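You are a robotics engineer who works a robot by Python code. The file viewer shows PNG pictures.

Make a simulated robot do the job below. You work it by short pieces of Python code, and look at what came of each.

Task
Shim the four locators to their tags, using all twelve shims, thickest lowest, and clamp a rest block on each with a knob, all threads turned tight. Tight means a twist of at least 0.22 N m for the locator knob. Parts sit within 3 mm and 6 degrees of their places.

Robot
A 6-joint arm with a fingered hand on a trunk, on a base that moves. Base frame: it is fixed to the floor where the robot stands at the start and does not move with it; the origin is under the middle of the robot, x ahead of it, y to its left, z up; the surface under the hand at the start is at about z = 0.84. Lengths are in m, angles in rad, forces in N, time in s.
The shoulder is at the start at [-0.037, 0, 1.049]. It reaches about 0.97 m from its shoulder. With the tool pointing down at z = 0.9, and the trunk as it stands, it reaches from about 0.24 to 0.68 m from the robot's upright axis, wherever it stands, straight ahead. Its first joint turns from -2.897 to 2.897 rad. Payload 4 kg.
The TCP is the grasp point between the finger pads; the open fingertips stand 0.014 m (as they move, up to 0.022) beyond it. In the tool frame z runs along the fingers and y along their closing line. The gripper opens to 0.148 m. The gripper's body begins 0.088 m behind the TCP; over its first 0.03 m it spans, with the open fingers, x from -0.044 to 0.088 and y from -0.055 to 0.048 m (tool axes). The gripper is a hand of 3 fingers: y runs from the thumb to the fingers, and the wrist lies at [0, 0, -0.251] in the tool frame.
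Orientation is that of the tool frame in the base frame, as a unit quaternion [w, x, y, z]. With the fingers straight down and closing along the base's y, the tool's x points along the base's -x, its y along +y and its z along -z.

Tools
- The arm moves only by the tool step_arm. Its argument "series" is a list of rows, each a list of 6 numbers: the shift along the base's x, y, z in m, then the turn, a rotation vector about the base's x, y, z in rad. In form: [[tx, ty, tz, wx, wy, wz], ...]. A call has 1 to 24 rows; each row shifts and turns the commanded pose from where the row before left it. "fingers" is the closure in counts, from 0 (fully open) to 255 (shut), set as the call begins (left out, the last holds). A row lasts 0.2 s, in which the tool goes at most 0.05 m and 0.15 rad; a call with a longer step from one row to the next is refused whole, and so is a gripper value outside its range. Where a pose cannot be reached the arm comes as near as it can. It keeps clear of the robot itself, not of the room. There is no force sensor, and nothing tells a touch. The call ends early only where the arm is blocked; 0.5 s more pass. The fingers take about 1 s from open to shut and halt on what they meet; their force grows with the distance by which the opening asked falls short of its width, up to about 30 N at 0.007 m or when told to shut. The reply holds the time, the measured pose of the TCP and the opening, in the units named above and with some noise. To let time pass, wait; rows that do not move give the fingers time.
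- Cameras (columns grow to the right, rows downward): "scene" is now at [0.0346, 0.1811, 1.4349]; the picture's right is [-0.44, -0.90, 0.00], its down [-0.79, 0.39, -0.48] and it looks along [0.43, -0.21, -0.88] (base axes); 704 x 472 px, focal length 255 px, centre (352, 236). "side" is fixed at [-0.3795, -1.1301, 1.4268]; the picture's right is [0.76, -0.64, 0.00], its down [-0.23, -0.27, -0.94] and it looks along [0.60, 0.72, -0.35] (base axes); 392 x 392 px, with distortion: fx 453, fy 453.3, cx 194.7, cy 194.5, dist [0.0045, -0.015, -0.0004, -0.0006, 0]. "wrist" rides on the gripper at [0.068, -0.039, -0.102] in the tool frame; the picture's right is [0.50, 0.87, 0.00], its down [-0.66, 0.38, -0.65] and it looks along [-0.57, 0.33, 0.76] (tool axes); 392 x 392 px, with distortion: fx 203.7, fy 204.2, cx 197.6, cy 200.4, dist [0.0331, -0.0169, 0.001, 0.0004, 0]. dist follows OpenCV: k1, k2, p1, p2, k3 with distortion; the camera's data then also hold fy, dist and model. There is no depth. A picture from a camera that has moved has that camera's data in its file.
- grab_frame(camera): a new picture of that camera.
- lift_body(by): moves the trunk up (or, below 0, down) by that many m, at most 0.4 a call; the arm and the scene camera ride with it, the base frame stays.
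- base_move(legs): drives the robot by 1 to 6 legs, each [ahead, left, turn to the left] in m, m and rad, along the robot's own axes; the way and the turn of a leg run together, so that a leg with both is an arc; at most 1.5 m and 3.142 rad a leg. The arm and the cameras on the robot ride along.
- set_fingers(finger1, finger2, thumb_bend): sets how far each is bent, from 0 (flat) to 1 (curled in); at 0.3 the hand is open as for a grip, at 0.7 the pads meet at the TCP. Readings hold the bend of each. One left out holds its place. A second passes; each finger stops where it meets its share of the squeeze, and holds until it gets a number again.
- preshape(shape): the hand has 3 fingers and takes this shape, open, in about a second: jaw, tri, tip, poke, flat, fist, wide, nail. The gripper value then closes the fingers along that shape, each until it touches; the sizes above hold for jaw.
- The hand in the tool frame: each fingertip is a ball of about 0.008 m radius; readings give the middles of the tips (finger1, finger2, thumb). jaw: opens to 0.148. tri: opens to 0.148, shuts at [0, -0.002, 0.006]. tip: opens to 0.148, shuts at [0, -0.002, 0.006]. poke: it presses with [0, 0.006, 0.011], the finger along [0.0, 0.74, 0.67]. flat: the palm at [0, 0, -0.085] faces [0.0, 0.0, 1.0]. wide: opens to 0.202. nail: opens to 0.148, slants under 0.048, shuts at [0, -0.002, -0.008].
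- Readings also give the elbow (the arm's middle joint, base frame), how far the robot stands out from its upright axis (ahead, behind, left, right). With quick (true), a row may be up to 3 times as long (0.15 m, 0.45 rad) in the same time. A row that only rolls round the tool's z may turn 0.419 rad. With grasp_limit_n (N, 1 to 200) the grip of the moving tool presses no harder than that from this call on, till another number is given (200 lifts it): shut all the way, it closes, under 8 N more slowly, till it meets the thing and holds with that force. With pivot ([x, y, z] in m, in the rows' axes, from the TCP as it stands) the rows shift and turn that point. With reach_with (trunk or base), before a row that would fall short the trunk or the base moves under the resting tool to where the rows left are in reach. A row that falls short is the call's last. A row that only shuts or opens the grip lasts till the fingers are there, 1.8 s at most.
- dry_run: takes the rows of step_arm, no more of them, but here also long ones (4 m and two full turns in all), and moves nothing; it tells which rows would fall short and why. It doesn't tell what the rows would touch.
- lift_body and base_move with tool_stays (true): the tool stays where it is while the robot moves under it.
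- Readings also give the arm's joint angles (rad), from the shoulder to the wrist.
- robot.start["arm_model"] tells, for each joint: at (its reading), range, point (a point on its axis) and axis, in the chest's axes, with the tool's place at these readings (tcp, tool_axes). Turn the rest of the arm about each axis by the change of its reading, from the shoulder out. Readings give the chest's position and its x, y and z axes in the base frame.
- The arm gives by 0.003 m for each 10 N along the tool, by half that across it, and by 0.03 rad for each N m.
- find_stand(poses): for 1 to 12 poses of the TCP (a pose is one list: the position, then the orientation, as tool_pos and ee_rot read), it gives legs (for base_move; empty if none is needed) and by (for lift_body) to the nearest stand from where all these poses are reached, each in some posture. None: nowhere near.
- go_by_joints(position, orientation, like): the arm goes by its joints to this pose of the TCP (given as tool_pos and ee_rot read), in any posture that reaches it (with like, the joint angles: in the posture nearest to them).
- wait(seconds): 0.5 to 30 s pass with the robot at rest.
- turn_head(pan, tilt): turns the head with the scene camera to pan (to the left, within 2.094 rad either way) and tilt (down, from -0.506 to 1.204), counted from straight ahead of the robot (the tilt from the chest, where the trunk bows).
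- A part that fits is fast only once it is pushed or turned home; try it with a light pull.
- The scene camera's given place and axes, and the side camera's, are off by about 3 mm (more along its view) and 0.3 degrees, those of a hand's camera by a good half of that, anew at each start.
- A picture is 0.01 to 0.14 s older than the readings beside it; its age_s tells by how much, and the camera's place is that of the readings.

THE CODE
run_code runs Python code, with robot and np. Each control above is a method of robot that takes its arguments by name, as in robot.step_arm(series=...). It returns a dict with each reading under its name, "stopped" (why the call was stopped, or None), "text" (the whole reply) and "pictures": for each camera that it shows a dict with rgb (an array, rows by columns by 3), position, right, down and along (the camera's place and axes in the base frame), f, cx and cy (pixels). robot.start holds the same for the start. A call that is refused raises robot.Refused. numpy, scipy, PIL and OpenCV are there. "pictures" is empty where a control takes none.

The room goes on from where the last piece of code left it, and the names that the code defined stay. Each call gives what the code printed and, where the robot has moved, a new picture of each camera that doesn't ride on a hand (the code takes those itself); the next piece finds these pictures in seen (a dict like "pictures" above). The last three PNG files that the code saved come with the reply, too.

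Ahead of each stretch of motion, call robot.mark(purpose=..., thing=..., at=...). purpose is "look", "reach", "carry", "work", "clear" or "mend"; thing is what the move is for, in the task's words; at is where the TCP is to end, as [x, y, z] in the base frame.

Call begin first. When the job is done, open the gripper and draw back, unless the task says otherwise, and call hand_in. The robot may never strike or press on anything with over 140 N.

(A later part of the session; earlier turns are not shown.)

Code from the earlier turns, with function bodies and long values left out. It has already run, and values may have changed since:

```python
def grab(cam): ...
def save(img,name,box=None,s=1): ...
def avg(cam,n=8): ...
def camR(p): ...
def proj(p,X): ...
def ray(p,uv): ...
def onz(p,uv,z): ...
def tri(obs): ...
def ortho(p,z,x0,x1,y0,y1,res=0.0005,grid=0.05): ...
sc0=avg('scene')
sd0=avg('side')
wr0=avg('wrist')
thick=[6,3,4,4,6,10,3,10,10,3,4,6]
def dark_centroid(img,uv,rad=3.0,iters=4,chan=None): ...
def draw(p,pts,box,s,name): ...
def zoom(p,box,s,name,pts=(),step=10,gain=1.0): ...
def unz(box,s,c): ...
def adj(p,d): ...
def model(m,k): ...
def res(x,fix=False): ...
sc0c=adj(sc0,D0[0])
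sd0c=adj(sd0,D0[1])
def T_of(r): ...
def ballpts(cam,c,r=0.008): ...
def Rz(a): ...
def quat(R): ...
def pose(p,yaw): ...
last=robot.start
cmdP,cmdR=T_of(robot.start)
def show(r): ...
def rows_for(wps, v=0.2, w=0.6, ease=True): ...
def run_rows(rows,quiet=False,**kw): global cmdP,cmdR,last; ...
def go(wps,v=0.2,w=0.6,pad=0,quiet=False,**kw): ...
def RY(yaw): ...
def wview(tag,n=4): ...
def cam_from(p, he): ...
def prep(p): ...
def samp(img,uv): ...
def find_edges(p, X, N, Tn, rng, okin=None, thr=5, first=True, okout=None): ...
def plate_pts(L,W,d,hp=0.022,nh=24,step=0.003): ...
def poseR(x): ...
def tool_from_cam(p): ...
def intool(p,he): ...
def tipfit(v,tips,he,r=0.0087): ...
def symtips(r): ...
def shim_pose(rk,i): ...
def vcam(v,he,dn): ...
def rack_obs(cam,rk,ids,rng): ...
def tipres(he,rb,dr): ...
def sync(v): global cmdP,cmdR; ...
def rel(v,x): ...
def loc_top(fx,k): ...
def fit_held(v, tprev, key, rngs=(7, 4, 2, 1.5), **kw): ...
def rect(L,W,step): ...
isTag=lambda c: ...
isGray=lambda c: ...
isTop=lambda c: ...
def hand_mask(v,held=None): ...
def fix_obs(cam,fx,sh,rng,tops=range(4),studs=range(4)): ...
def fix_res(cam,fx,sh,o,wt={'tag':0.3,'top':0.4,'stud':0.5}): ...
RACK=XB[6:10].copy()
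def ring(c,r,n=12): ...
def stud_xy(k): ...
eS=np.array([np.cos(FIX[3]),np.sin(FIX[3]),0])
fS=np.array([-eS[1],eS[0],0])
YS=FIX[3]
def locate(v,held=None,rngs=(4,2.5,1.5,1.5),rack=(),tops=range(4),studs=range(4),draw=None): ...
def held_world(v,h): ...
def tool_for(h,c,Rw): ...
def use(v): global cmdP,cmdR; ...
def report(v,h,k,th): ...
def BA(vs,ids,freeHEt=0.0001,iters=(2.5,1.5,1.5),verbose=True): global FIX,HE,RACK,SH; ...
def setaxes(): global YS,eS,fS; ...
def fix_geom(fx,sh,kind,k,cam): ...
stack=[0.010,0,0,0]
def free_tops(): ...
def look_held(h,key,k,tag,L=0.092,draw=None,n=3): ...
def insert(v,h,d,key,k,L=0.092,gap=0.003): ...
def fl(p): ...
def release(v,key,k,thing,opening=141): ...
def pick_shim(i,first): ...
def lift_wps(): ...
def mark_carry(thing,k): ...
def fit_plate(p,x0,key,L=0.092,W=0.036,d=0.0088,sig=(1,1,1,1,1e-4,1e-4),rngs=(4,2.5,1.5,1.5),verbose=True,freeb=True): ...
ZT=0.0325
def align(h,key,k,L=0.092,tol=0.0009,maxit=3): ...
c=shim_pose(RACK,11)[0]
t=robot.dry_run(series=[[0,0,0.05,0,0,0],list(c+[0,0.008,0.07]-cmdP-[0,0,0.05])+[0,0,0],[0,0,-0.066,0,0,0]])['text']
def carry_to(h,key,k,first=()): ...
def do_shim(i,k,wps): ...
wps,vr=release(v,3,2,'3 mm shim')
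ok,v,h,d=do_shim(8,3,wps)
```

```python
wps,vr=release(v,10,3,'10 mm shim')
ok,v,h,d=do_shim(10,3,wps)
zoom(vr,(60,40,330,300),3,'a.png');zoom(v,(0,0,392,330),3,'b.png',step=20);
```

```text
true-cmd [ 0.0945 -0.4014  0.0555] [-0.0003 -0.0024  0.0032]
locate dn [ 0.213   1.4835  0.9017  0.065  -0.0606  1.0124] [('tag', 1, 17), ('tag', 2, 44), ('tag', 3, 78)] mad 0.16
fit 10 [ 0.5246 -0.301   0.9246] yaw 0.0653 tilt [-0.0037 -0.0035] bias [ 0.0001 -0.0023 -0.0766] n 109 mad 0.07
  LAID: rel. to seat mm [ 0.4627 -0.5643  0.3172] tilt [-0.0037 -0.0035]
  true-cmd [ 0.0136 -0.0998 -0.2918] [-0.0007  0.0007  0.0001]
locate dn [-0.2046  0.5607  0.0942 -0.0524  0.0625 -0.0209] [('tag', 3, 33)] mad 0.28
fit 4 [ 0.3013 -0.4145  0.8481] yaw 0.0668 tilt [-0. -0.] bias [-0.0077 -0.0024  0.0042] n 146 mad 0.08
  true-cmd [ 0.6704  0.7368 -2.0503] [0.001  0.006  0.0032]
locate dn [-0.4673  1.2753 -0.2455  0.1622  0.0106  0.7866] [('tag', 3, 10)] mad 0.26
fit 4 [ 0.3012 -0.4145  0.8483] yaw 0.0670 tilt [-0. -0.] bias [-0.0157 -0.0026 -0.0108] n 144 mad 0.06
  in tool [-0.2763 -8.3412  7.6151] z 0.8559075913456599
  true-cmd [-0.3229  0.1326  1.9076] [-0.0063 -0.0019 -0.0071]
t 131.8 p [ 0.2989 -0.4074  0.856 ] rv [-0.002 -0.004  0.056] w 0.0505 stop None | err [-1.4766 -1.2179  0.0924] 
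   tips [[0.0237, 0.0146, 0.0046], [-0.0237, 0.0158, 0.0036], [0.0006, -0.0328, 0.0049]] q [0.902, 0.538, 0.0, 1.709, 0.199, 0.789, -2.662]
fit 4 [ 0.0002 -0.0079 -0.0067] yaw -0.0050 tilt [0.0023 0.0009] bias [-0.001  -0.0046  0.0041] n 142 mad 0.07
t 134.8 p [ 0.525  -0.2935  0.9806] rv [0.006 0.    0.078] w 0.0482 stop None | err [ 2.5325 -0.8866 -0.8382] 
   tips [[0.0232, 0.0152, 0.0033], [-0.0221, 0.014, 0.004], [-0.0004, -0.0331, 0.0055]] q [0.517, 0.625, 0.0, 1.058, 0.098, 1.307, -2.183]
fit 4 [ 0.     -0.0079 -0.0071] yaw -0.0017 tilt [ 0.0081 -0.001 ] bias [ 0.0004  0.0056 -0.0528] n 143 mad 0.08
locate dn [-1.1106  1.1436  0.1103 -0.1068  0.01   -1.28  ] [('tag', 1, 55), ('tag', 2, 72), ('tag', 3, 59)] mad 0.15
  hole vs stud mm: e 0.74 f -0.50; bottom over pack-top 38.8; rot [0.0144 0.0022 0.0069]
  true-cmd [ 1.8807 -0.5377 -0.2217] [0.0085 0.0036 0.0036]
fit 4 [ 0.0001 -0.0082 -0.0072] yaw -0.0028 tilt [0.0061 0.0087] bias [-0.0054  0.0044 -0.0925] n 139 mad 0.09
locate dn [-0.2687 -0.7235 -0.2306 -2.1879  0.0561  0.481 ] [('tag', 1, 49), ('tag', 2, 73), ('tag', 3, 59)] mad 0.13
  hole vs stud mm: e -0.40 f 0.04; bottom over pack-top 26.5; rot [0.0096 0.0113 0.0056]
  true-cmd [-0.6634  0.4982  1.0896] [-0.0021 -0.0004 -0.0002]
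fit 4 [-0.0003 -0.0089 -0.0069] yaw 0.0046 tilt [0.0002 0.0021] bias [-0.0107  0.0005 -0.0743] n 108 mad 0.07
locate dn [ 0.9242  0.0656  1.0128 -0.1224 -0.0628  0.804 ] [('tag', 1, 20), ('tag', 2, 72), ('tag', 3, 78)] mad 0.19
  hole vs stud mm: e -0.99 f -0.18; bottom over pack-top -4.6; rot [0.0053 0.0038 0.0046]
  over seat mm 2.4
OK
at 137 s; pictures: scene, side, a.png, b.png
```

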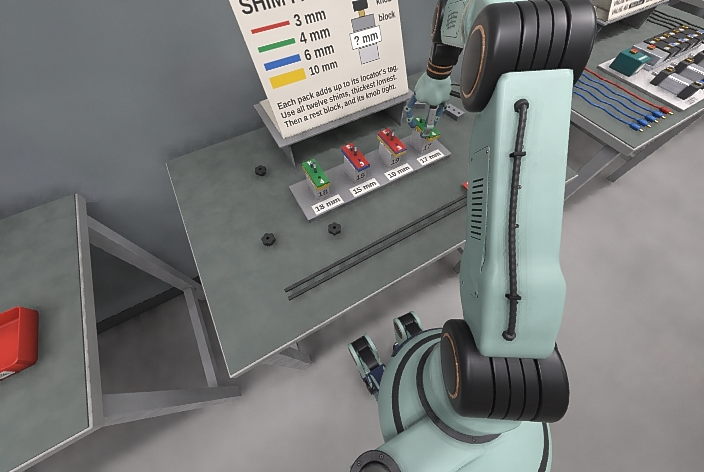

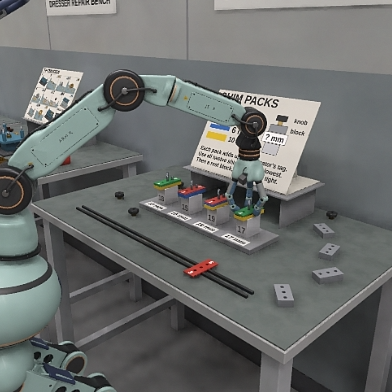

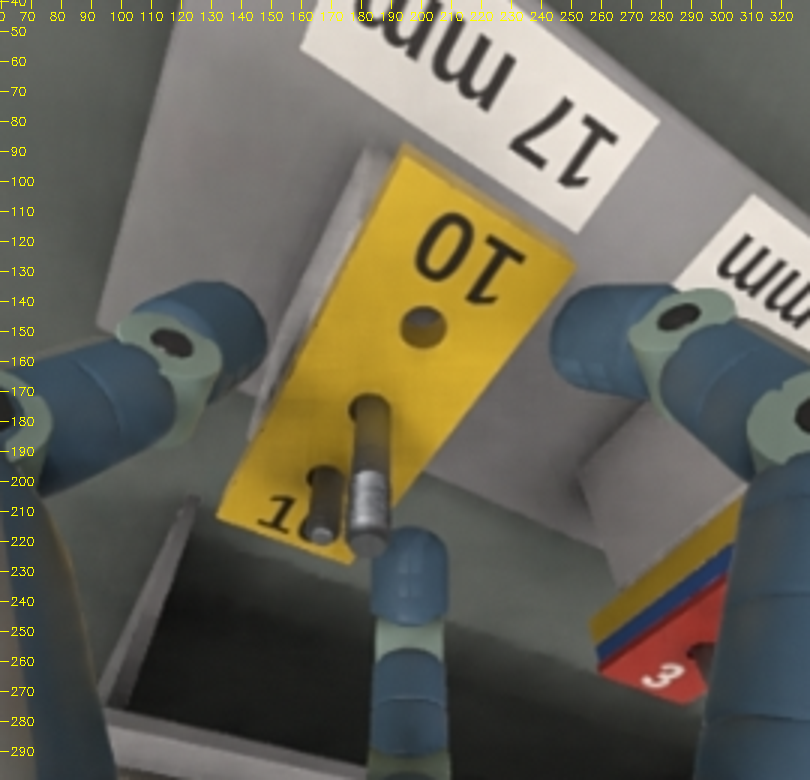

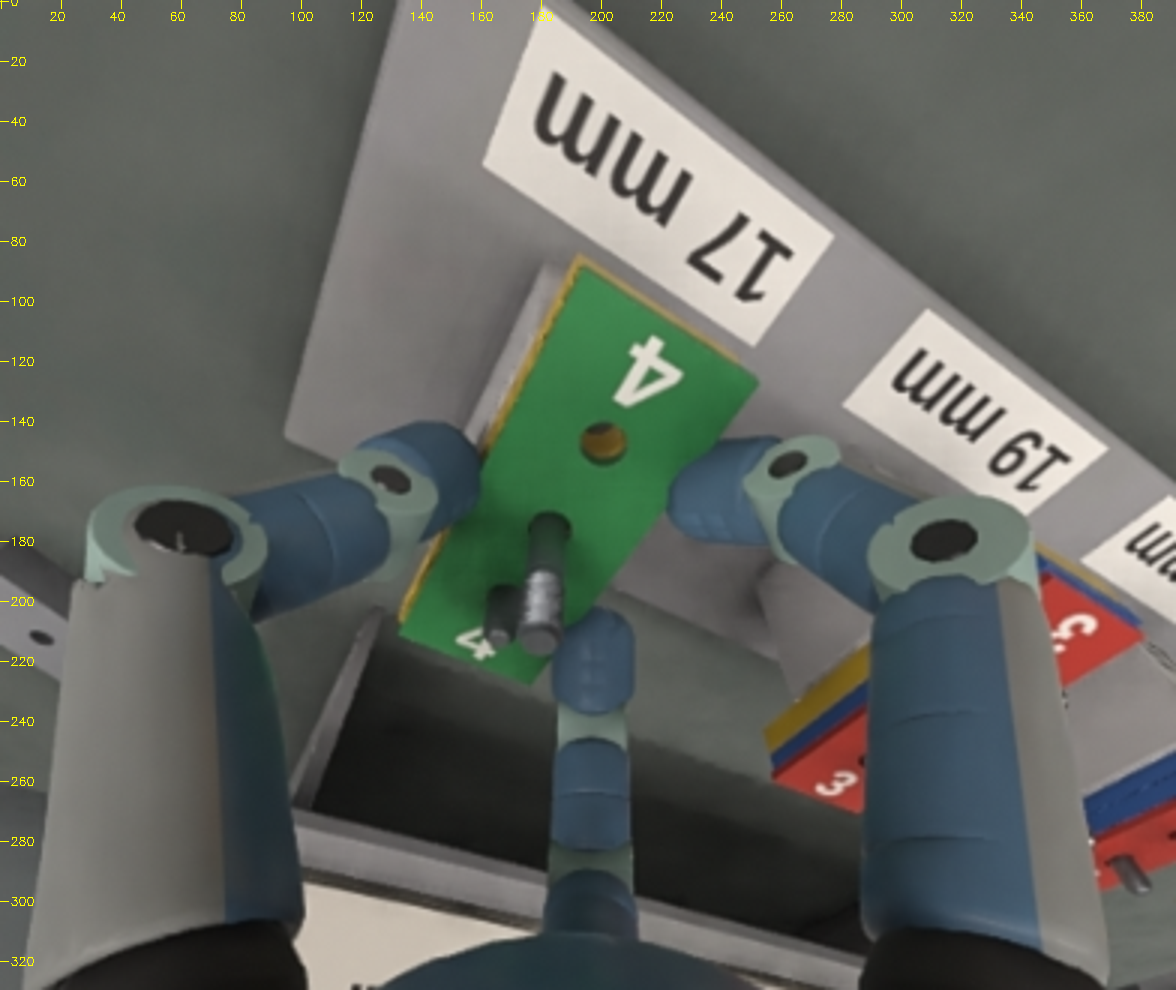

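```python
wps,vr=release(v,4,3,'4 mm shim')
ok,v,h,d=do_shim(9,3,wps)
zoom(vr,(60,40,330,300),3,'a.png');zoom(v,(0,0,392,330),3,'b.png',step=20);
print(last['text'])
```

```text
true-cmd [-0.3906  0.4638 -0.4832] [ 0.0011 -0.0004 -0.0028]
locate dn [ 0.9641 -0.058   0.9509 -0.248  -0.0587  0.7116] [('tag', 1, 20), ('tag', 2, 44), ('tag', 3, 78)] mad 0.17
fit 4 [ 0.5232 -0.301   0.9288] yaw 0.0699 tilt [-0.0215  0.0075] bias [-0.0015 -0.0023 -0.0828] n 119 mad 0.09
  LAID: rel. to seat mm [-0.9378 -0.5695  0.5934] tilt [-0.0215  0.0075]
  true-cmd [-0.1233  0.0334 -0.0568] [-0.0002 -0.0002 -0.0003]
locate dn [ 0.7499 -0.5715  1.7878 -0.0507 -0.0358  0.2608] [('tag', 2, 23), ('tag', 3, 65)] mad 0.25
fit 3 [ 0.297  -0.3526  0.8472] yaw 0.0662 tilt [-0. -0.] bias [-0.0035  0.0013  0.047 ] n 152 mad 0.06
  true-cmd [-0.5321 -0.9078  1.1172] [-0.0019 -0.0017 -0.0007]
locate dn [ 0.6364  0.5341 -0.1589  0.0209 -0.088   0.1001] [('tag', 3, 35)] mad 0.26
fit 3 [ 0.2969 -0.3527  0.8474] yaw 0.0673 tilt [ 0. -0.] bias [ 0.0003 -0.0016  0.0293] n 146 mad 0.07
  in tool [-0.8418 -8.3963  8.1529] z 0.8554822983948287
  true-cmd [-0.9229  0.117   1.9823] [-0.0042 -0.0019 -0.0011]
t 142.3 p [ 0.2957 -0.3459  0.8533] rv [-0.008 -0.004  0.064] w 0.05 stop None | err [ 0.1555 -1.5492 -2.1823] 
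   tips [[0.0234, 0.014, 0.0034], [-0.0228, 0.0157, 0.0041], [0.0, -0.0338, 0.005]] q [0.827, 0.429, 0.0, 1.899, 0.202, 0.693, -2.611]
fit 3 [ 0.0006 -0.0083 -0.0071] yaw 0.0147 tilt [ 0.0181 -0.0005] bias [ 0.0018 -0.004   0.0225] n 142 mad 0.08
t 144.9 p [ 0.5248 -0.2926  0.9768] rv [-0.014  0.002  0.056] w 0.048 stop None | err [ 2.5825 -0.4689 -3.8606] 
   tips [[0.023, 0.0141, 0.0053], [-0.0234, 0.014, 0.0047], [0.0001, -0.033, 0.0066]] q [0.508, 0.62, 0.0, 1.082, 0.075, 1.279, -2.15]
fit 3 [ 0.0006 -0.0086 -0.0075] yaw 0.0084 tilt [ 0.022  -0.0037] bias [ 0.0004  0.0114 -0.0176] n 141 mad 0.07
locate dn [ 0.0321 -0.031   0.0455 -0.0539 -0.0296  1.1072] [('tag', 1, 43), ('tag', 2, 72), ('tag', 3, 58)] mad 0.13
  hole vs stud mm: e 1.58 f -0.79; bottom over pack-top 34.8; rot [ 0.0061  0.0023 -0.0018]
  true-cmd [ 2.5007 -0.3948 -4.2814] [0.0021 0.0053 0.0046]
fit 3 [ 0.0006 -0.0086 -0.0075] yaw 0.0084 tilt [ 0.0218 -0.004 ] bias [ 0.0042  0.0127 -0.009 ] n 141 mad 0.09
locate dn [-0.0177  0.6597 -0.1908 -0.0995 -0.0061  0.2521] [('tag', 1, 44), ('tag', 2, 71), ('tag', 3, 59)] mad 0.16
  hole vs stud mm: e 0.21 f -0.06; bottom over pack-top 35.0; rot [ 0.0062 -0.0009 -0.0018]
  true-cmd [-0.2698  0.1257  0.5299] [ 0.0002 -0.0028 -0.0019]
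fit 3 [ 0.0006 -0.0085 -0.0075] yaw 0.0085 tilt [ 0.0197 -0.0049] bias [-0.001   0.006  -0.0276] n 141 mad 0.11
locate dn [ 0.4225  1.4549 -0.6679 -0.0751 -0.0686  0.2519] [('tag', 1, 44), ('tag', 2, 73), ('tag', 3, 78)] mad 0.17
  hole vs stud mm: e -0.37 f 0.06; bottom over pack-top 26.2; rot [ 0.004  -0.0036 -0.0017]
  true-cmd [-0.4444  0.0495  0.6413] [-0.0001 -0.0017  0.    ]
fit 3 [ 0.0007 -0.0086 -0.0077] yaw 0.0053 tilt [ 0.0171 -0.0094] bias [-0.0096  0.0002 -0.0447] n 117 mad 0.11
locate dn [ 0.7713  0.0732 -1.0863 -0.2322 -0.0604  0.4856] [('tag', 1, 18), ('tag', 2, 78), ('tag', 3, 78)] mad 0.20
  hole vs stud mm: e -0.35 f -0.05; bottom over pack-top -1.2; rot [ 0.0024 -0.0066 -0.0048]
  over seat mm 1.8
OK
time_s: 147.0
tool_pos: [0.5222, -0.2923, 0.9399]
ee_rot: [0.0, -0.028, 1.0, -0.007]
gripper_width: 0.048
shape: jaw
bend: [0.6, 0.6, 0.56]
fingertips: [[0.023, 0.0141, 0.0053], [-0.0234, 0.014, 0.0047], [0.0001, -0.033, 0.0066]]
joint angles: [0.503, 0.639, 0.0, 1.152, 0.079, 1.189, -2.154]
elbow: [0.2314, -0.1239, 1.2849]
joints allow a turn about the tool's z of: [5.061, -0.698]
trunk travel left (down, up): [-0.2, 0.117]
robot x, y, heading: [-0.002, 0.0009, -0.003]
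stands out: [0.585, 0.309, 0.35, 0.365]
chest position: [-0.0661, -0.0004, 1.053]
chest axes: [[0.9839, 0.0, -0.179], [0.0, 1.0, 0.0001], [0.179, -0.0001, 0.9839]]
head pan, tilt: [-0.459, 1.07]
at 147 s; pictures: scene, side, a.png, b.png
```

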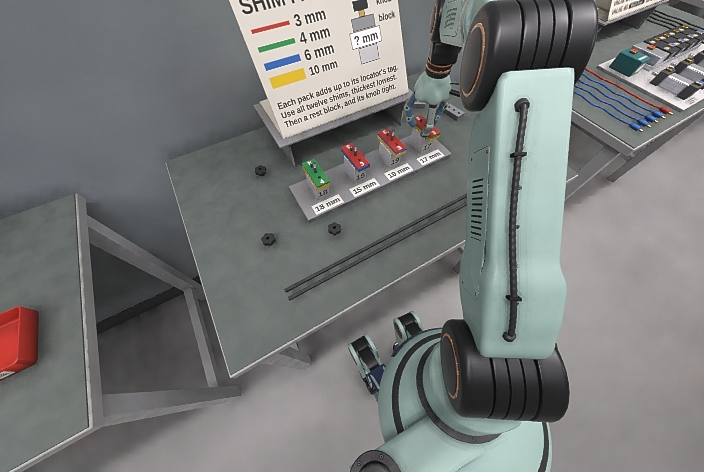

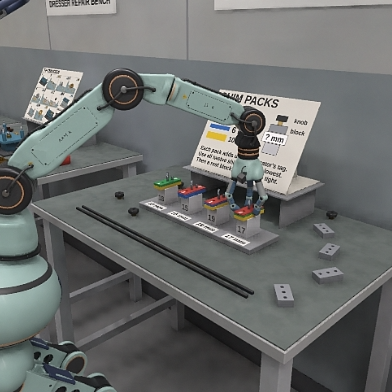

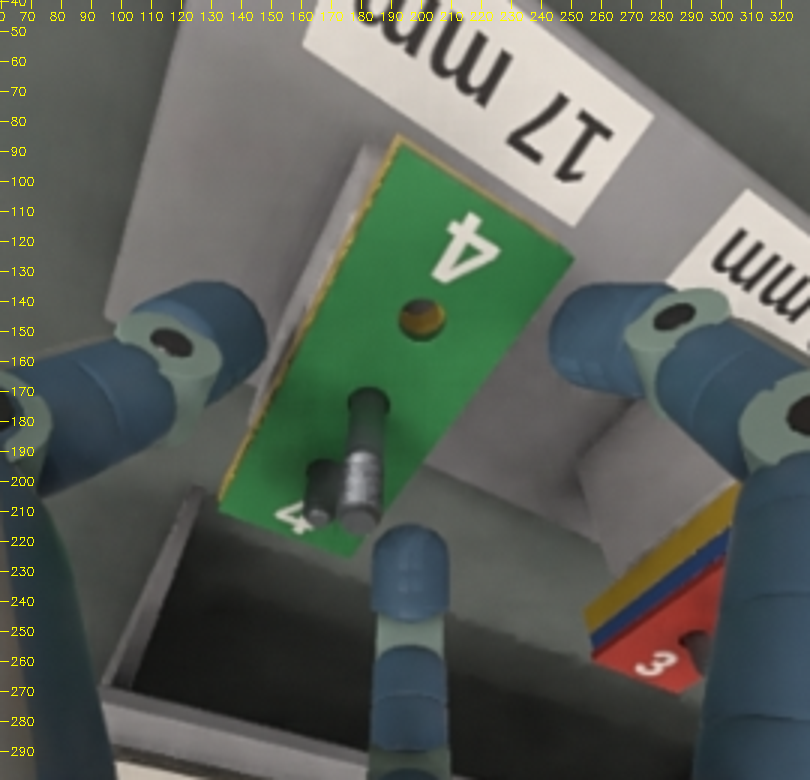

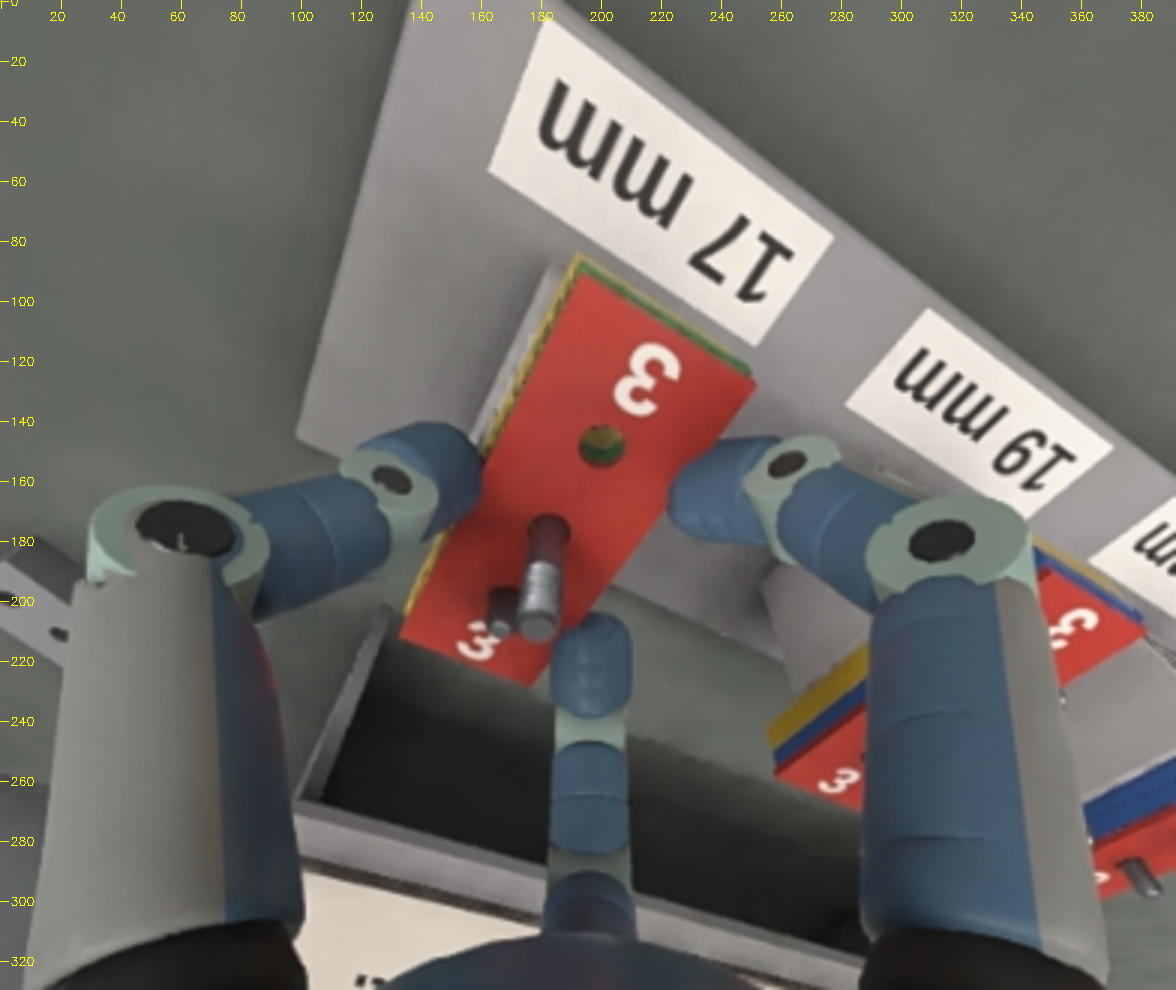

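```python
sc1=avg('scene',4); sd1=avg('side',4)
print(sc1['position'],sc0['position'])
zoom(sd1,(0,130,300,392),4,'a.png',step=20,gain=1.5)
zoom(sc0,(200,200,600,472),3.2,'b.png',step=20,gain=1.5);
```

```text
[0.0348 0.181  1.4349] [0.0346 0.1811 1.4349]
at 147 s; pictures: a.png, b.png
```

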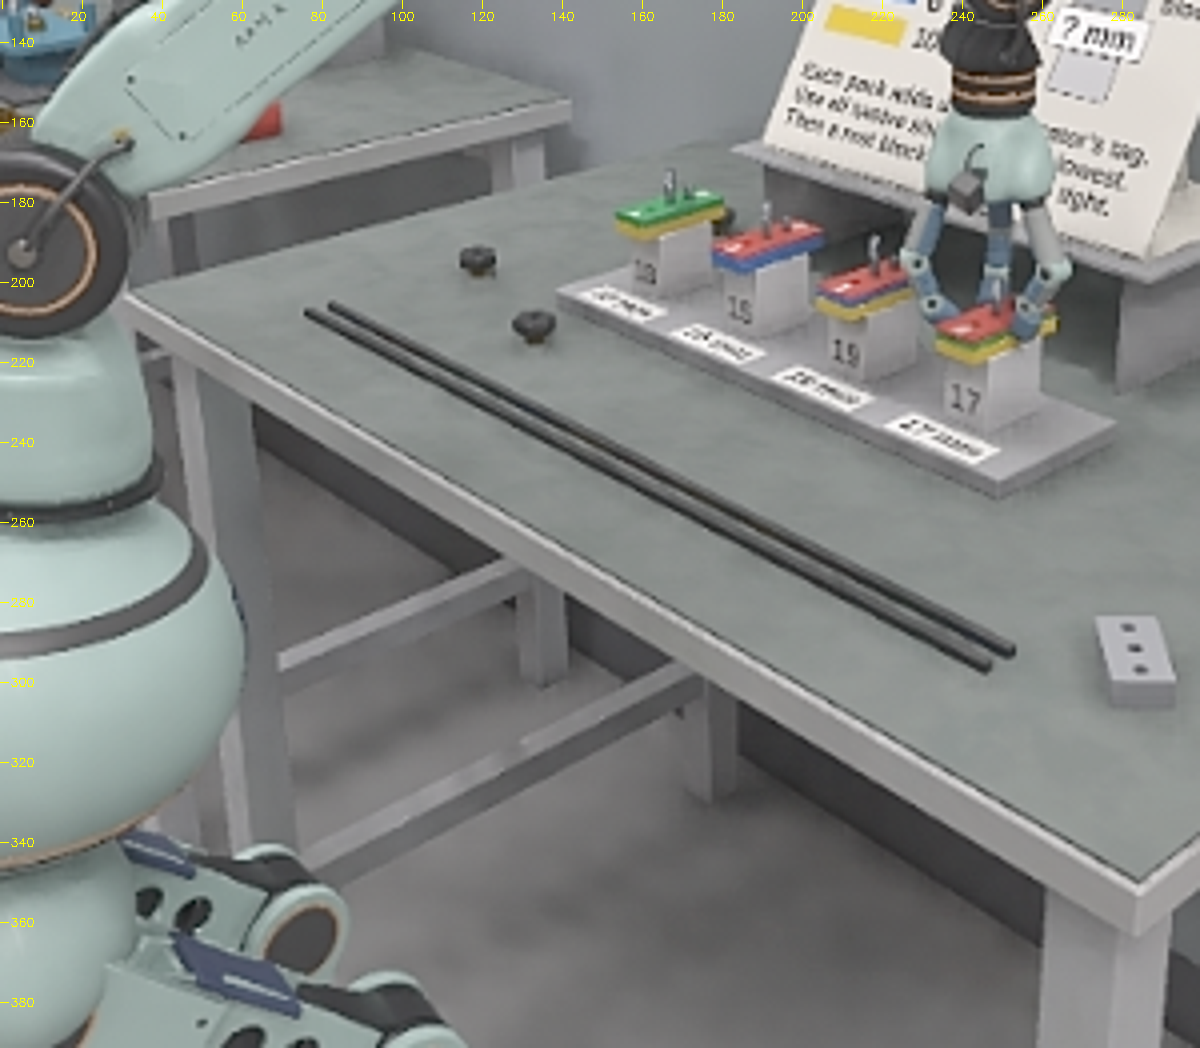

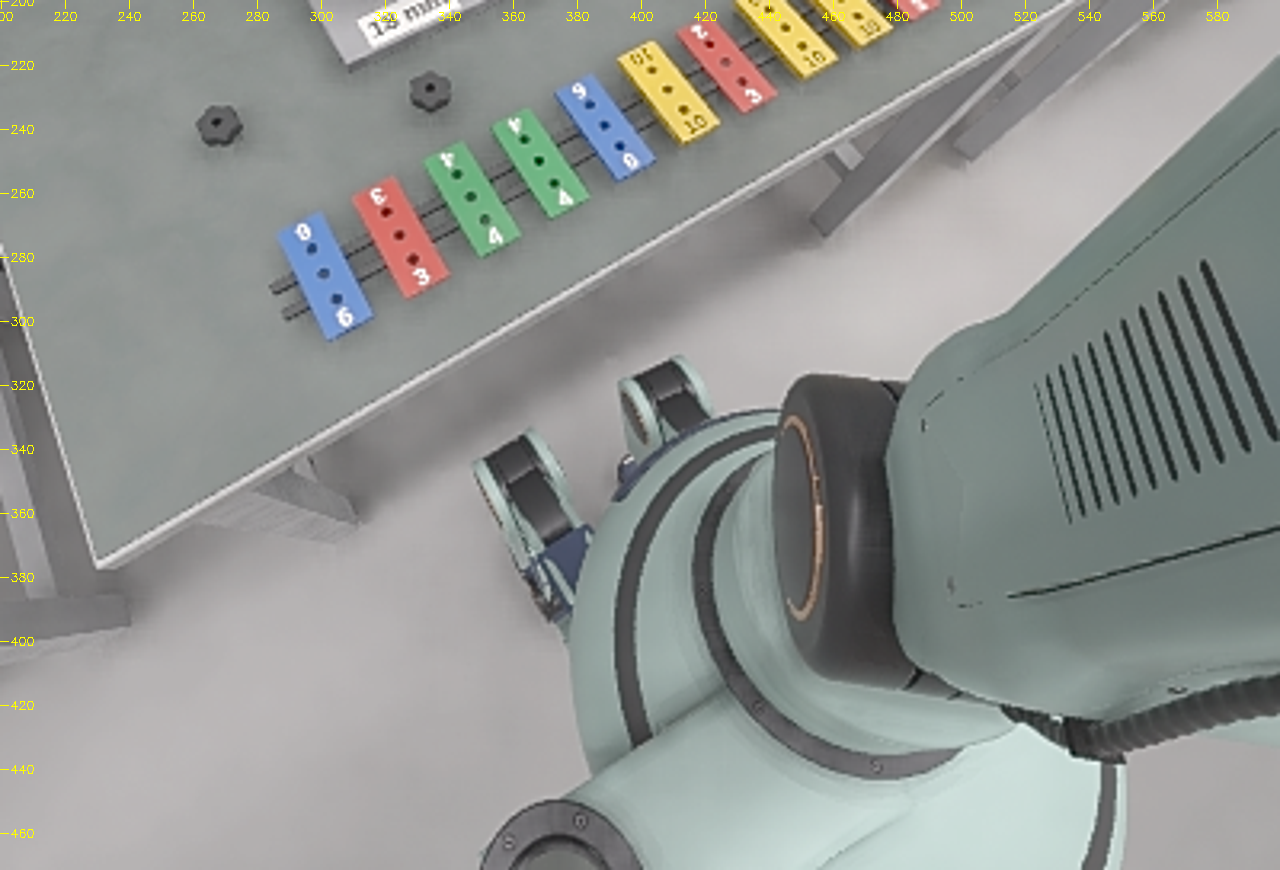

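```python
def on_y(p,uv,y):
    d=ray(p,uv); t=(y-p['position'][1])/d[:,1]; return (p['position']+d*t[:,None]).squeeze()
# closest approach of side-camera silhouette rays to the torso axis
ax0=np.array([-0.0665,0,1.0542]); axd=np.array([0.1789,0,0.9839])
for uv in [(33,228),(40,246),(50,262),(58,280),(60,295),(55,315),(42,332),(33,355)]:
    d=ray(sd0c,uv)[0]; A=np.c_[d,-axd]; t=np.linalg.lstsq(A,ax0-sd0c['position'],rcond=None)[0]
    X=sd0c['position']+d*t[0]; C=ax0+axd*t[1]; print(uv,X,C,'r %.3f'%np.linalg.norm(X-C))
print()
for uv in [(440,328),(420,331),(400,345),(390,358),(382,375),(378,400),(380,425),(551,440),(550,465)]:
    print(uv,[onz(sc0c,uv,z)[:2] for z in (0.76,0.8,0.84)])
print('knees',tri([(sc0c,(361,342)),(sd0c,(73,352))]),tri([(sc0c,(407,318)),(sd0c,(102,385))]))
print('table legs',onz(sc0c,[(310,362),(457,273)],0.0))
print('edge',onz(sc0c,[(231,377),(400,279),(578,174)],0.838), onz(sd0c,[(284,349)],0.838), on_y(sd0c,[(284,362)],-0.687))
```

```text
(33, 228) [-0.0054 -0.0339  0.9344] [-0.0856  0.      0.949 ] r 0.088
(40, 246) [ 0.0032 -0.0433  0.883 ] [-0.0944  0.      0.9007] r 0.108
(50, 262) [ 0.0192 -0.0573  0.8355] [-0.1023  0.      0.8575] r 0.136
(58, 280) [ 0.03   -0.0703  0.7819] [-0.1113  0.      0.8076] r 0.160
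(60, 295) [ 0.0288 -0.0748  0.7374] [-0.1192  0.      0.7643] r 0.168
(55, 315) [ 0.01   -0.0695  0.6783] [-0.1302  0.      0.7038] r 0.159
(42, 332) [-0.0261 -0.0527  0.6297] [-0.1399  0.      0.6504] r 0.127
(33, 355) [-0.0564 -0.0427  0.5611] [-0.153   0.      0.5787] r 0.107

(440, 328) [array([ 0.0345, -0.0661]), array([ 0.0344, -0.0515]), array([ 0.0344, -0.037 ])]
(420, 331) [array([ 0.0508, -0.0171]), array([ 0.0498, -0.0054]), array([0.0487, 0.0062])]
(400, 345) [array([0.0453, 0.0448]), array([0.0446, 0.0527]), array([0.0438, 0.0607])]
(390, 358) [array([0.0313, 0.0812]), array([0.0314, 0.087 ]), array([0.0315, 0.0928])]
(382, 375) [array([0.0087, 0.1159]), array([0.0102, 0.1197]), array([0.0116, 0.1234])]
(378, 400) [array([-0.0299,  0.148 ]), array([-0.0261,  0.1499]), array([-0.0224,  0.1517])]
(380, 425) [array([-0.0712,  0.1662]), array([-0.065,  0.167]), array([-0.0588,  0.1677])]
(551, 440) [array([-0.2515, -0.1413]), array([-0.2346, -0.1223]), array([-0.2177, -0.1033])]
(550, 465) [array([-0.2796, -0.1084]), array([-0.261 , -0.0913]), array([-0.2425, -0.0742])]
knees (array([0.1223, 0.0995, 0.3893]), [array([0.21, 1.29]), array([ 1.35, -0.47])]) (array([ 0.1196, -0.1034,  0.3939]), [array([0.26, 1.2 ]), array([ 1.44, -0.61])])
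table legs [[ 0.1922  0.3415  0.    ]
 [ 0.2472 -0.6179  0.    ]]
edge [[ 0.1454  0.4018  0.838 ]
 [ 0.1714 -0.0179  0.838 ]
 [ 0.2176 -0.6861  0.838 ]] [ 0.2193 -0.6906  0.838 ] [ 0.2277 -0.687   0.7998]
at 147 s; pictures: none, as the robot has not moved
```

```python
for p in ([0.9,-0.3,0.86],[0.95,-0.3,0.86],[1.05,-0.3,0.86],[0.8,0.1,0.9],[0.75,-0.1,0.9]):
    print(p,robot.find_stand(poses=[pose(p,0.0)])['text'].replace('\n',' '))
for p in ([0.68,0,0.86],[0.70,0,0.86],[0.72,0,0.86],[0.75,0,0.86],[0.78,0,0.86],[0.64,0.185,0.86]):
    print(p,robot.dry_run(series=[list(np.array([0.5,0,0.98])-cmdP)+[0,0,0],list(np.array(p)-[0.5,0,0.98])+[0,0,0]])['text'].replace('\n',' | ')[:400])
```

```text
[0.9, -0.3, 0.86] legs: None by: None
[0.95, -0.3, 0.86] legs: None by: None
[1.05, -0.3, 0.86] legs: None by: None
[0.8, 0.1, 0.9] legs: [[0.225, 0.0, 0.0], [0.0, 0.0, 0.262]] by: -0.1
[0.75, -0.1, 0.9] legs: [[0.225, -0.15, 0.0]] by: -0.1
[0.68, 0, 0.86] every row is in reach | fingertips at the last pose, as now bent (base frame): [[0.655, 0.013, 0.854], [0.702, 0.016, 0.855], [0.681, -0.033, 0.854]]
[0.7, 0, 0.86] would fall short: row 2 (row 2: the arm is stretched; short by 0.019 m and 0.0 rad; the last pose is in reach with the trunk moved by 0.1 m; with reach_with the robot looks for a place from which the rows are in reach) | fingertips at the last pose, as now bent (base frame): [[0.675, 0.013, 0.854], [0.722, 0.016, 0.855], [0.701, -0.033, 0.854]]
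[0.72, 0, 0.86] would fall short: row 2 (row 2: the arm is stretched; short by 0.042 m and 0.0 rad; no clear posture reaches the last pose from here; it does with the base 0.1 m ahead and 0.0 to the left; it does with the tool turned by [0.035, -0.524, 0.0] rad about the base axes; with reach_with the robot looks for a place from which the rows are in reach) | fingertips at the last pose, as now bent (base frame)
[0.75, 0, 0.86] would fall short: row 2 (row 2: the arm is stretched; short by 0.077 m and 0.0 rad; no clear posture reaches the last pose from here; it does with the base 0.2 m ahead and 0.0 to the left; it does with the tool turned by [0.035, -0.524, 0.0] rad about the base axes; with reach_with the robot looks for a place from which the rows are in reach) | fingertips at the last pose, as now bent (base frame)
[0.78, 0, 0.86] would fall short: row 2 (row 2: the arm is stretched; short by 0.109 m and 0.0 rad; no clear posture reaches the last pose from here; it does with the base 0.2 m ahead and 0.0 to the left; with reach_with the robot looks for a place from which the rows are in reach) | fingertips at the last pose, as now bent (base frame): [[0.755, 0.013, 0.854], [0.802, 0.016, 0.855], [0.781, -0.033, 0.854]]
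[0.64, 0.185, 0.86] every row is in reach | fingertips at the last pose, as now bent (base frame): [[0.615, 0.198, 0.854], [0.662, 0.201, 0.855], [0.641, 0.152, 0.854]]
at 147 s; pictures: scene, side
```

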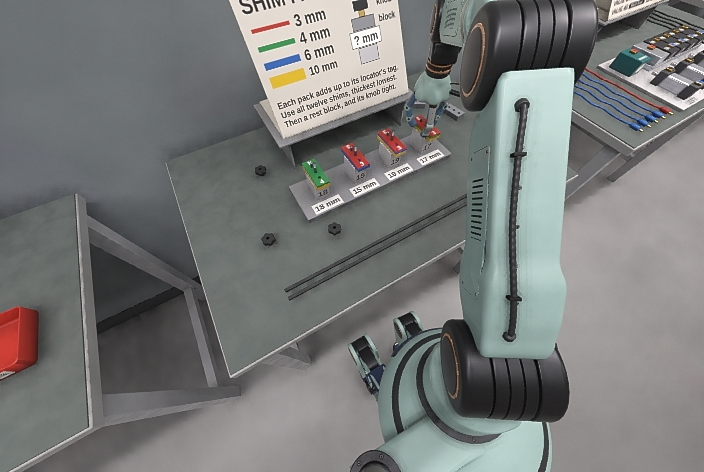

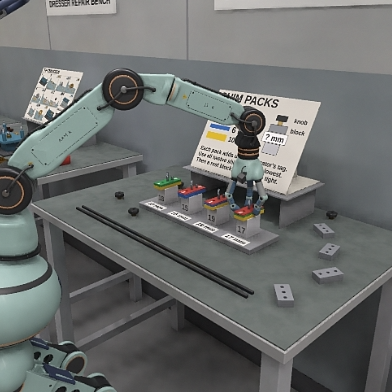

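```python
Bq=(270,85,392,260)
zoom(sd0,Bq,7,'a.png',gain=1.4)
def on_plane(p,uv,P0,n):
    d=ray(p,uv); t=((P0-p['position'])@n)/(d@n); return (p['position']+d*t[:,None]).squeeze()
print('sign right edge',on_plane(sd0c,[(286.3,194.3),(321,102),(319.5,181),(297,170)],np.array([0.6623,-0.3264,0.95]),fS))
print('shelf far corner',onz(sd0c,[(324.5,183),(286.5,198.7)],0.948))
print('leg far foot',onz(sd0c,[(313.5,211.5)],0.838))
print('table back edge',onz(sd0c,[(316,207),(340,214.3),(365,222.5),(391,231)],0.838))
print('table back edge (scene)',onz(sc0c,[(167,162),(215,149),(410,75),(436,67)],0.838))
zoom(wr0,(150,200,330,330),6,'b.png',gain=1.6)
zoom(sc0,(100,100,300,220),6,'c.png',gain=1.6);
```

```text
sign right edge [[ 0.6635 -0.3263  0.9505]
 [ 0.8128 -0.3162  1.2114]
 [ 0.8503 -0.3136  0.949 ]
 [ 0.7112 -0.3231  1.0171]]
shelf far corner [[ 0.8481 -0.3347  0.948 ]
 [ 0.6395 -0.3467  0.948 ]]
leg far foot [ 0.8474 -0.304   0.838 ]
table back edge [[ 0.8882 -0.2848  0.838 ]
 [ 0.8944 -0.3763  0.838 ]
 [ 0.8961 -0.4668  0.838 ]
 [ 0.8978 -0.5531  0.838 ]]
table back edge (scene) [[ 0.8363  0.4431  0.838 ]
 [ 0.8271  0.2933  0.838 ]
 [ 0.9038 -0.5153  0.838 ]
 [ 0.9051 -0.6455  0.838 ]]
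at 147 s; pictures: a.png, b.png, c.png
```

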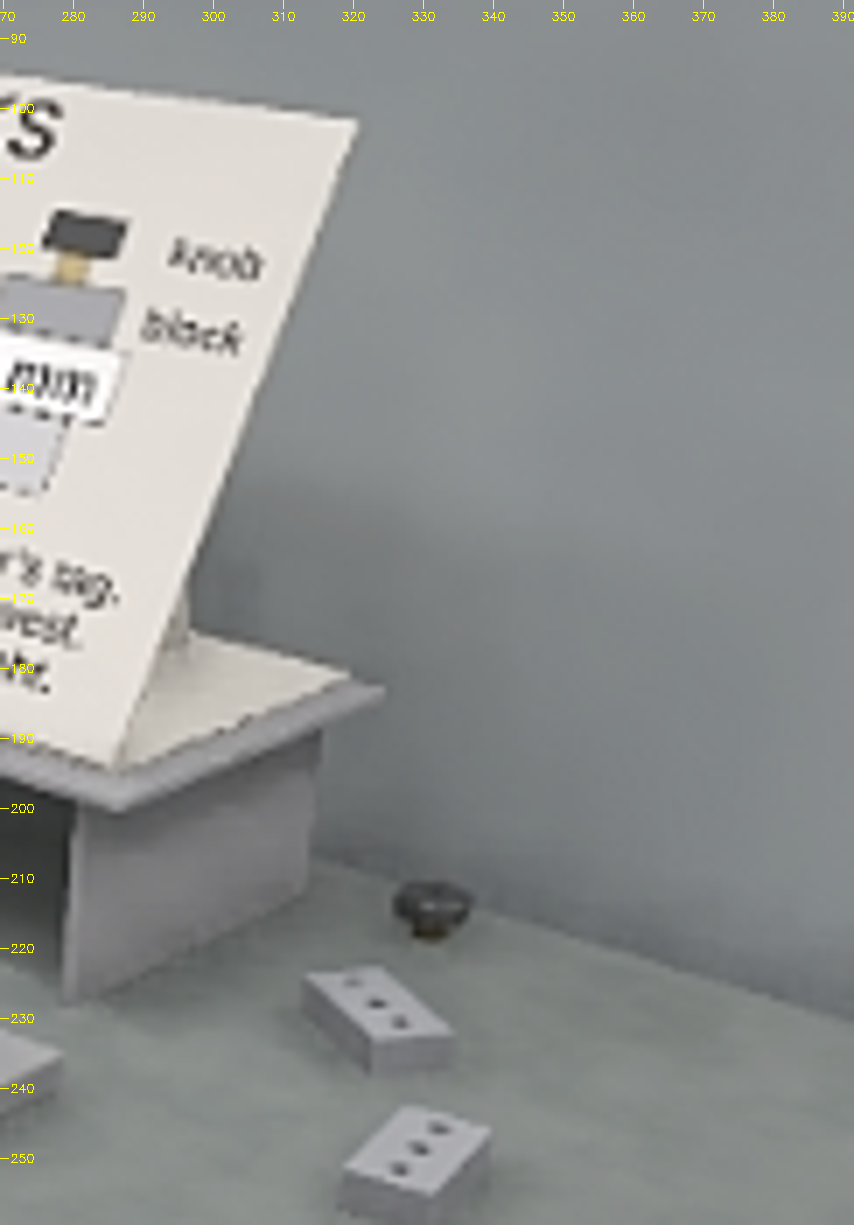

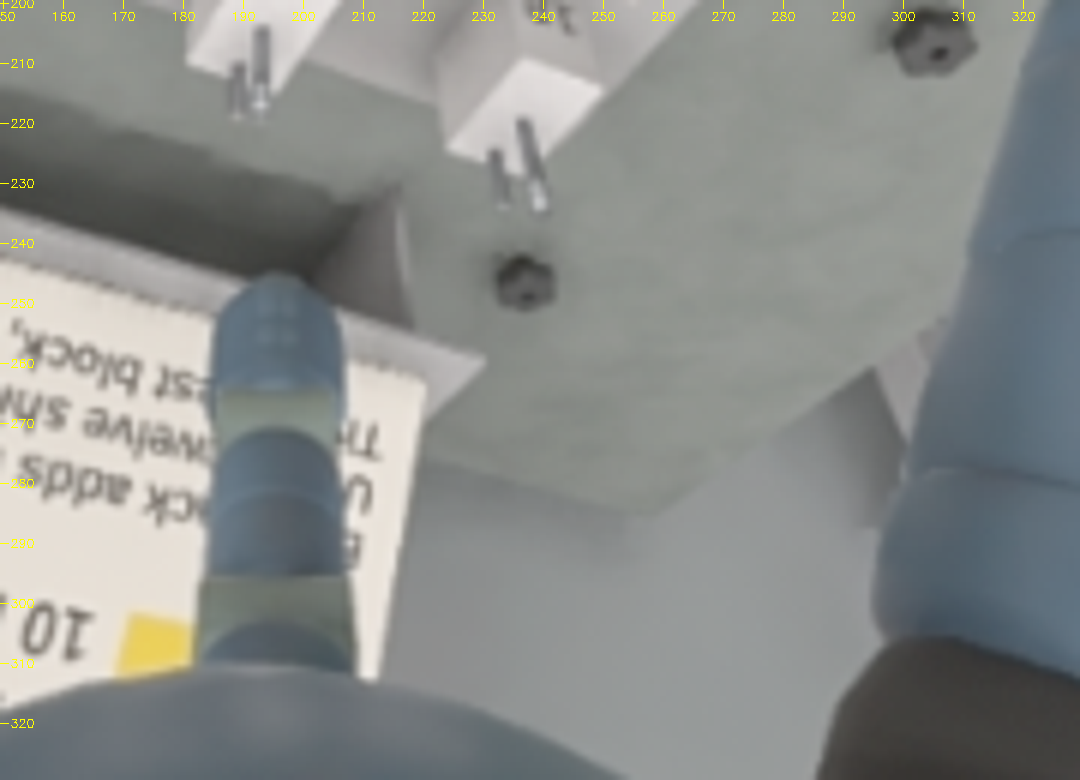

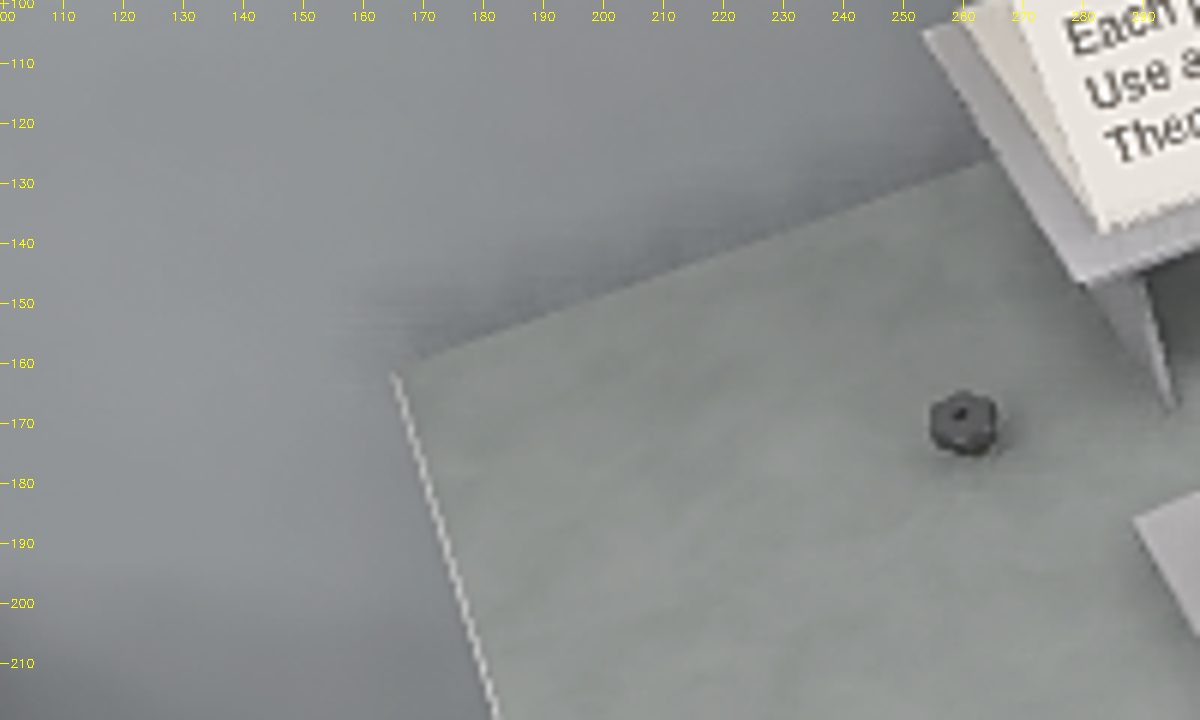

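```python
print('wall foot',onz(sd0c,[(186,319),(220,342),(259,366)],0.0))
wps,vr=release(v,3,3,'3 mm shim')
robot.mark(purpose='reach',thing='rest block',at=[0.51,-0.585,0.858])
go(wps+[(np.array([0.33,-0.30,1.03]),RY(-0.2),0.22)],fingers=125)
r=robot.lift_body(by=-0.1); last=r; print(r['text'])
zoom(vr,(60,40,330,300),3,'a.png');
```

```text
wall foot [[ 0.8695  0.4186  0.    ]
 [ 0.8785  0.1698  0.    ]
 [ 0.8986 -0.064   0.    ]]
  true-cmd [-0.2201 -0.086  -0.5478] [ 0.0007  0.0017 -0.0016]
locate dn [ 0.8481 -0.0111 -1.1131 -0.3126 -0.0589  0.6395] [('tag', 1, 20), ('tag', 2, 47), ('tag', 3, 78)] mad 0.18
fit 3 [ 0.5237 -0.3009  0.9316] yaw 0.0622 tilt [-0.0132 -0.0018] bias [-0.0022 -0.0028 -0.0649] n 121 mad 0.08
  LAID: rel. to seat mm [-0.454  -0.475   0.3209] tilt [-0.0132 -0.0018]
  true-cmd [-0.0798  0.0756  0.2848] [-0.0004 -0.0004  0.0001]
t 149.9 p [ 0.3305 -0.2993  1.0276] rv [ 0.008  -0.006  -0.1963] w 0.0746 stop None | err [ 0.5  0.7 -2.4] 
   tips [[0.0394, 0.0226, 0.0062], [-0.0397, 0.0217, 0.0065], [-0.0003, -0.0438, 0.0055]] q [0.757, 0.162, 0.0, 1.726, 0.147, 1.124, -2.189]
time_s: 151.6
tool_pos: [0.329, -0.2986, 0.9312]
ee_rot: [0.003, 0.097, 0.995, 0.003]
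gripper_width: 0.0746
shape: jaw
bend: [0.5, 0.5, 0.5]
fingertips: [[0.0394, 0.0226, 0.0062], [-0.0397, 0.0217, 0.0065], [-0.0003, -0.0438, 0.0055]]
joint angles: [0.784, 0.124, 0.0, 1.737, 0.176, 1.131, -2.224]
elbow: [0.1031, -0.0579, 1.2934]
trunk travel left (down, up): [-0.1, 0.217]
robot x, y, heading: [-0.002, 0.0009, -0.003]
stands out: [0.405, 0.317, 0.351, 0.378]
chest position: [-0.0616, 0.0001, 0.957]
chest axes: [[0.9765, 0.0, -0.2156], [0.0, 1.0, 0.0], [0.2156, 0.0, 0.9765]]
head pan, tilt: [-0.459, 1.07]
at 152 s; pictures: scene, side, a.png
```

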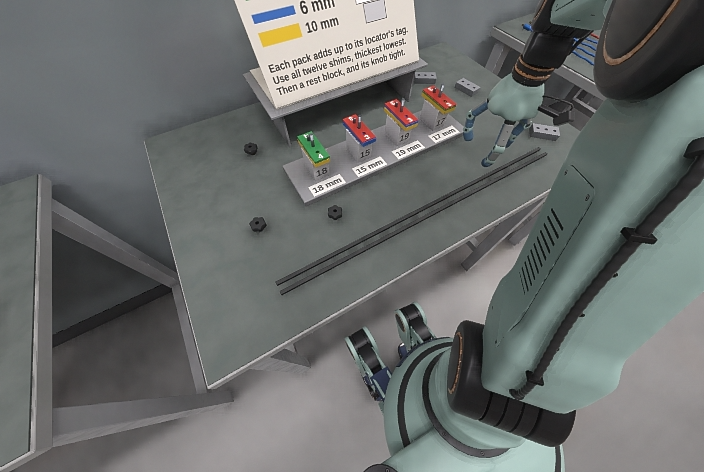

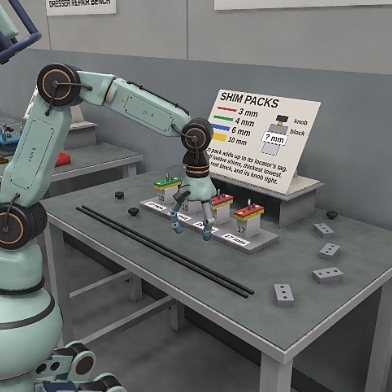

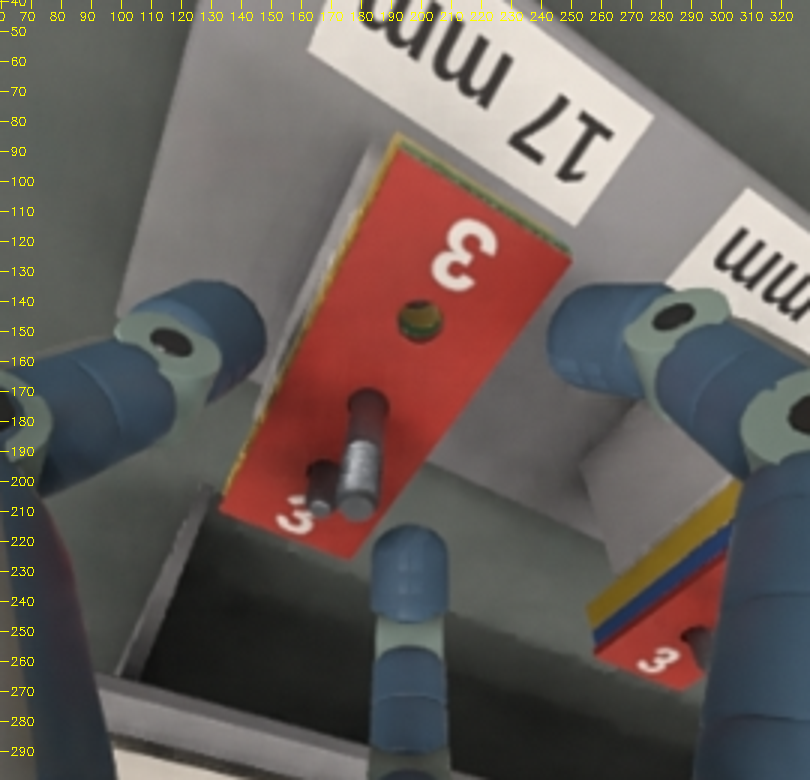

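```python
r=robot.base_move(legs=[[0.168,-0.30,0.0]]); last=r; print(r['text'])
v=wview('overB',3); v['P'],v['R']=tool_from_cam(v); use(v); print(cmdP)
zoom(v,(0,0,392,330),3,'a.png',step=20);
```

```text
time_s: 154.9
tool_pos: [0.4915, -0.6008, 0.9284]
ee_rot: [0.002, 0.098, 0.995, 0.003]
gripper_width: 0.0746
shape: jaw
bend: [0.5, 0.5, 0.5]
fingertips: [[0.0394, 0.0226, 0.0062], [-0.0397, 0.0217, 0.0065], [-0.0003, -0.0438, 0.0055]]
joint angles: [0.782, 0.126, 0.0, 1.738, 0.176, 1.129, -2.224]
elbow: [0.2666, -0.3588, 1.2942]
trunk travel left (down, up): [-0.101, 0.216]
robot x, y, heading: [0.1606, -0.302, -0.005]
stands out: [0.405, 0.318, 0.351, 0.378]
chest position: [0.1004, -0.299, 0.9559]
chest axes: [[0.9765, -0.0016, -0.2155], [0.0016, 1.0, -0.0003], [0.2155, -0.0001, 0.9765]]
head pan, tilt: [-0.459, 1.07]
  true-cmd [ 161.9808 -300.4013  -99.2151] [ 0.0044 -0.001   0.0046]
[ 0.492  -0.6004  0.9308]
at 155 s; pictures: scene, side, a.png
```

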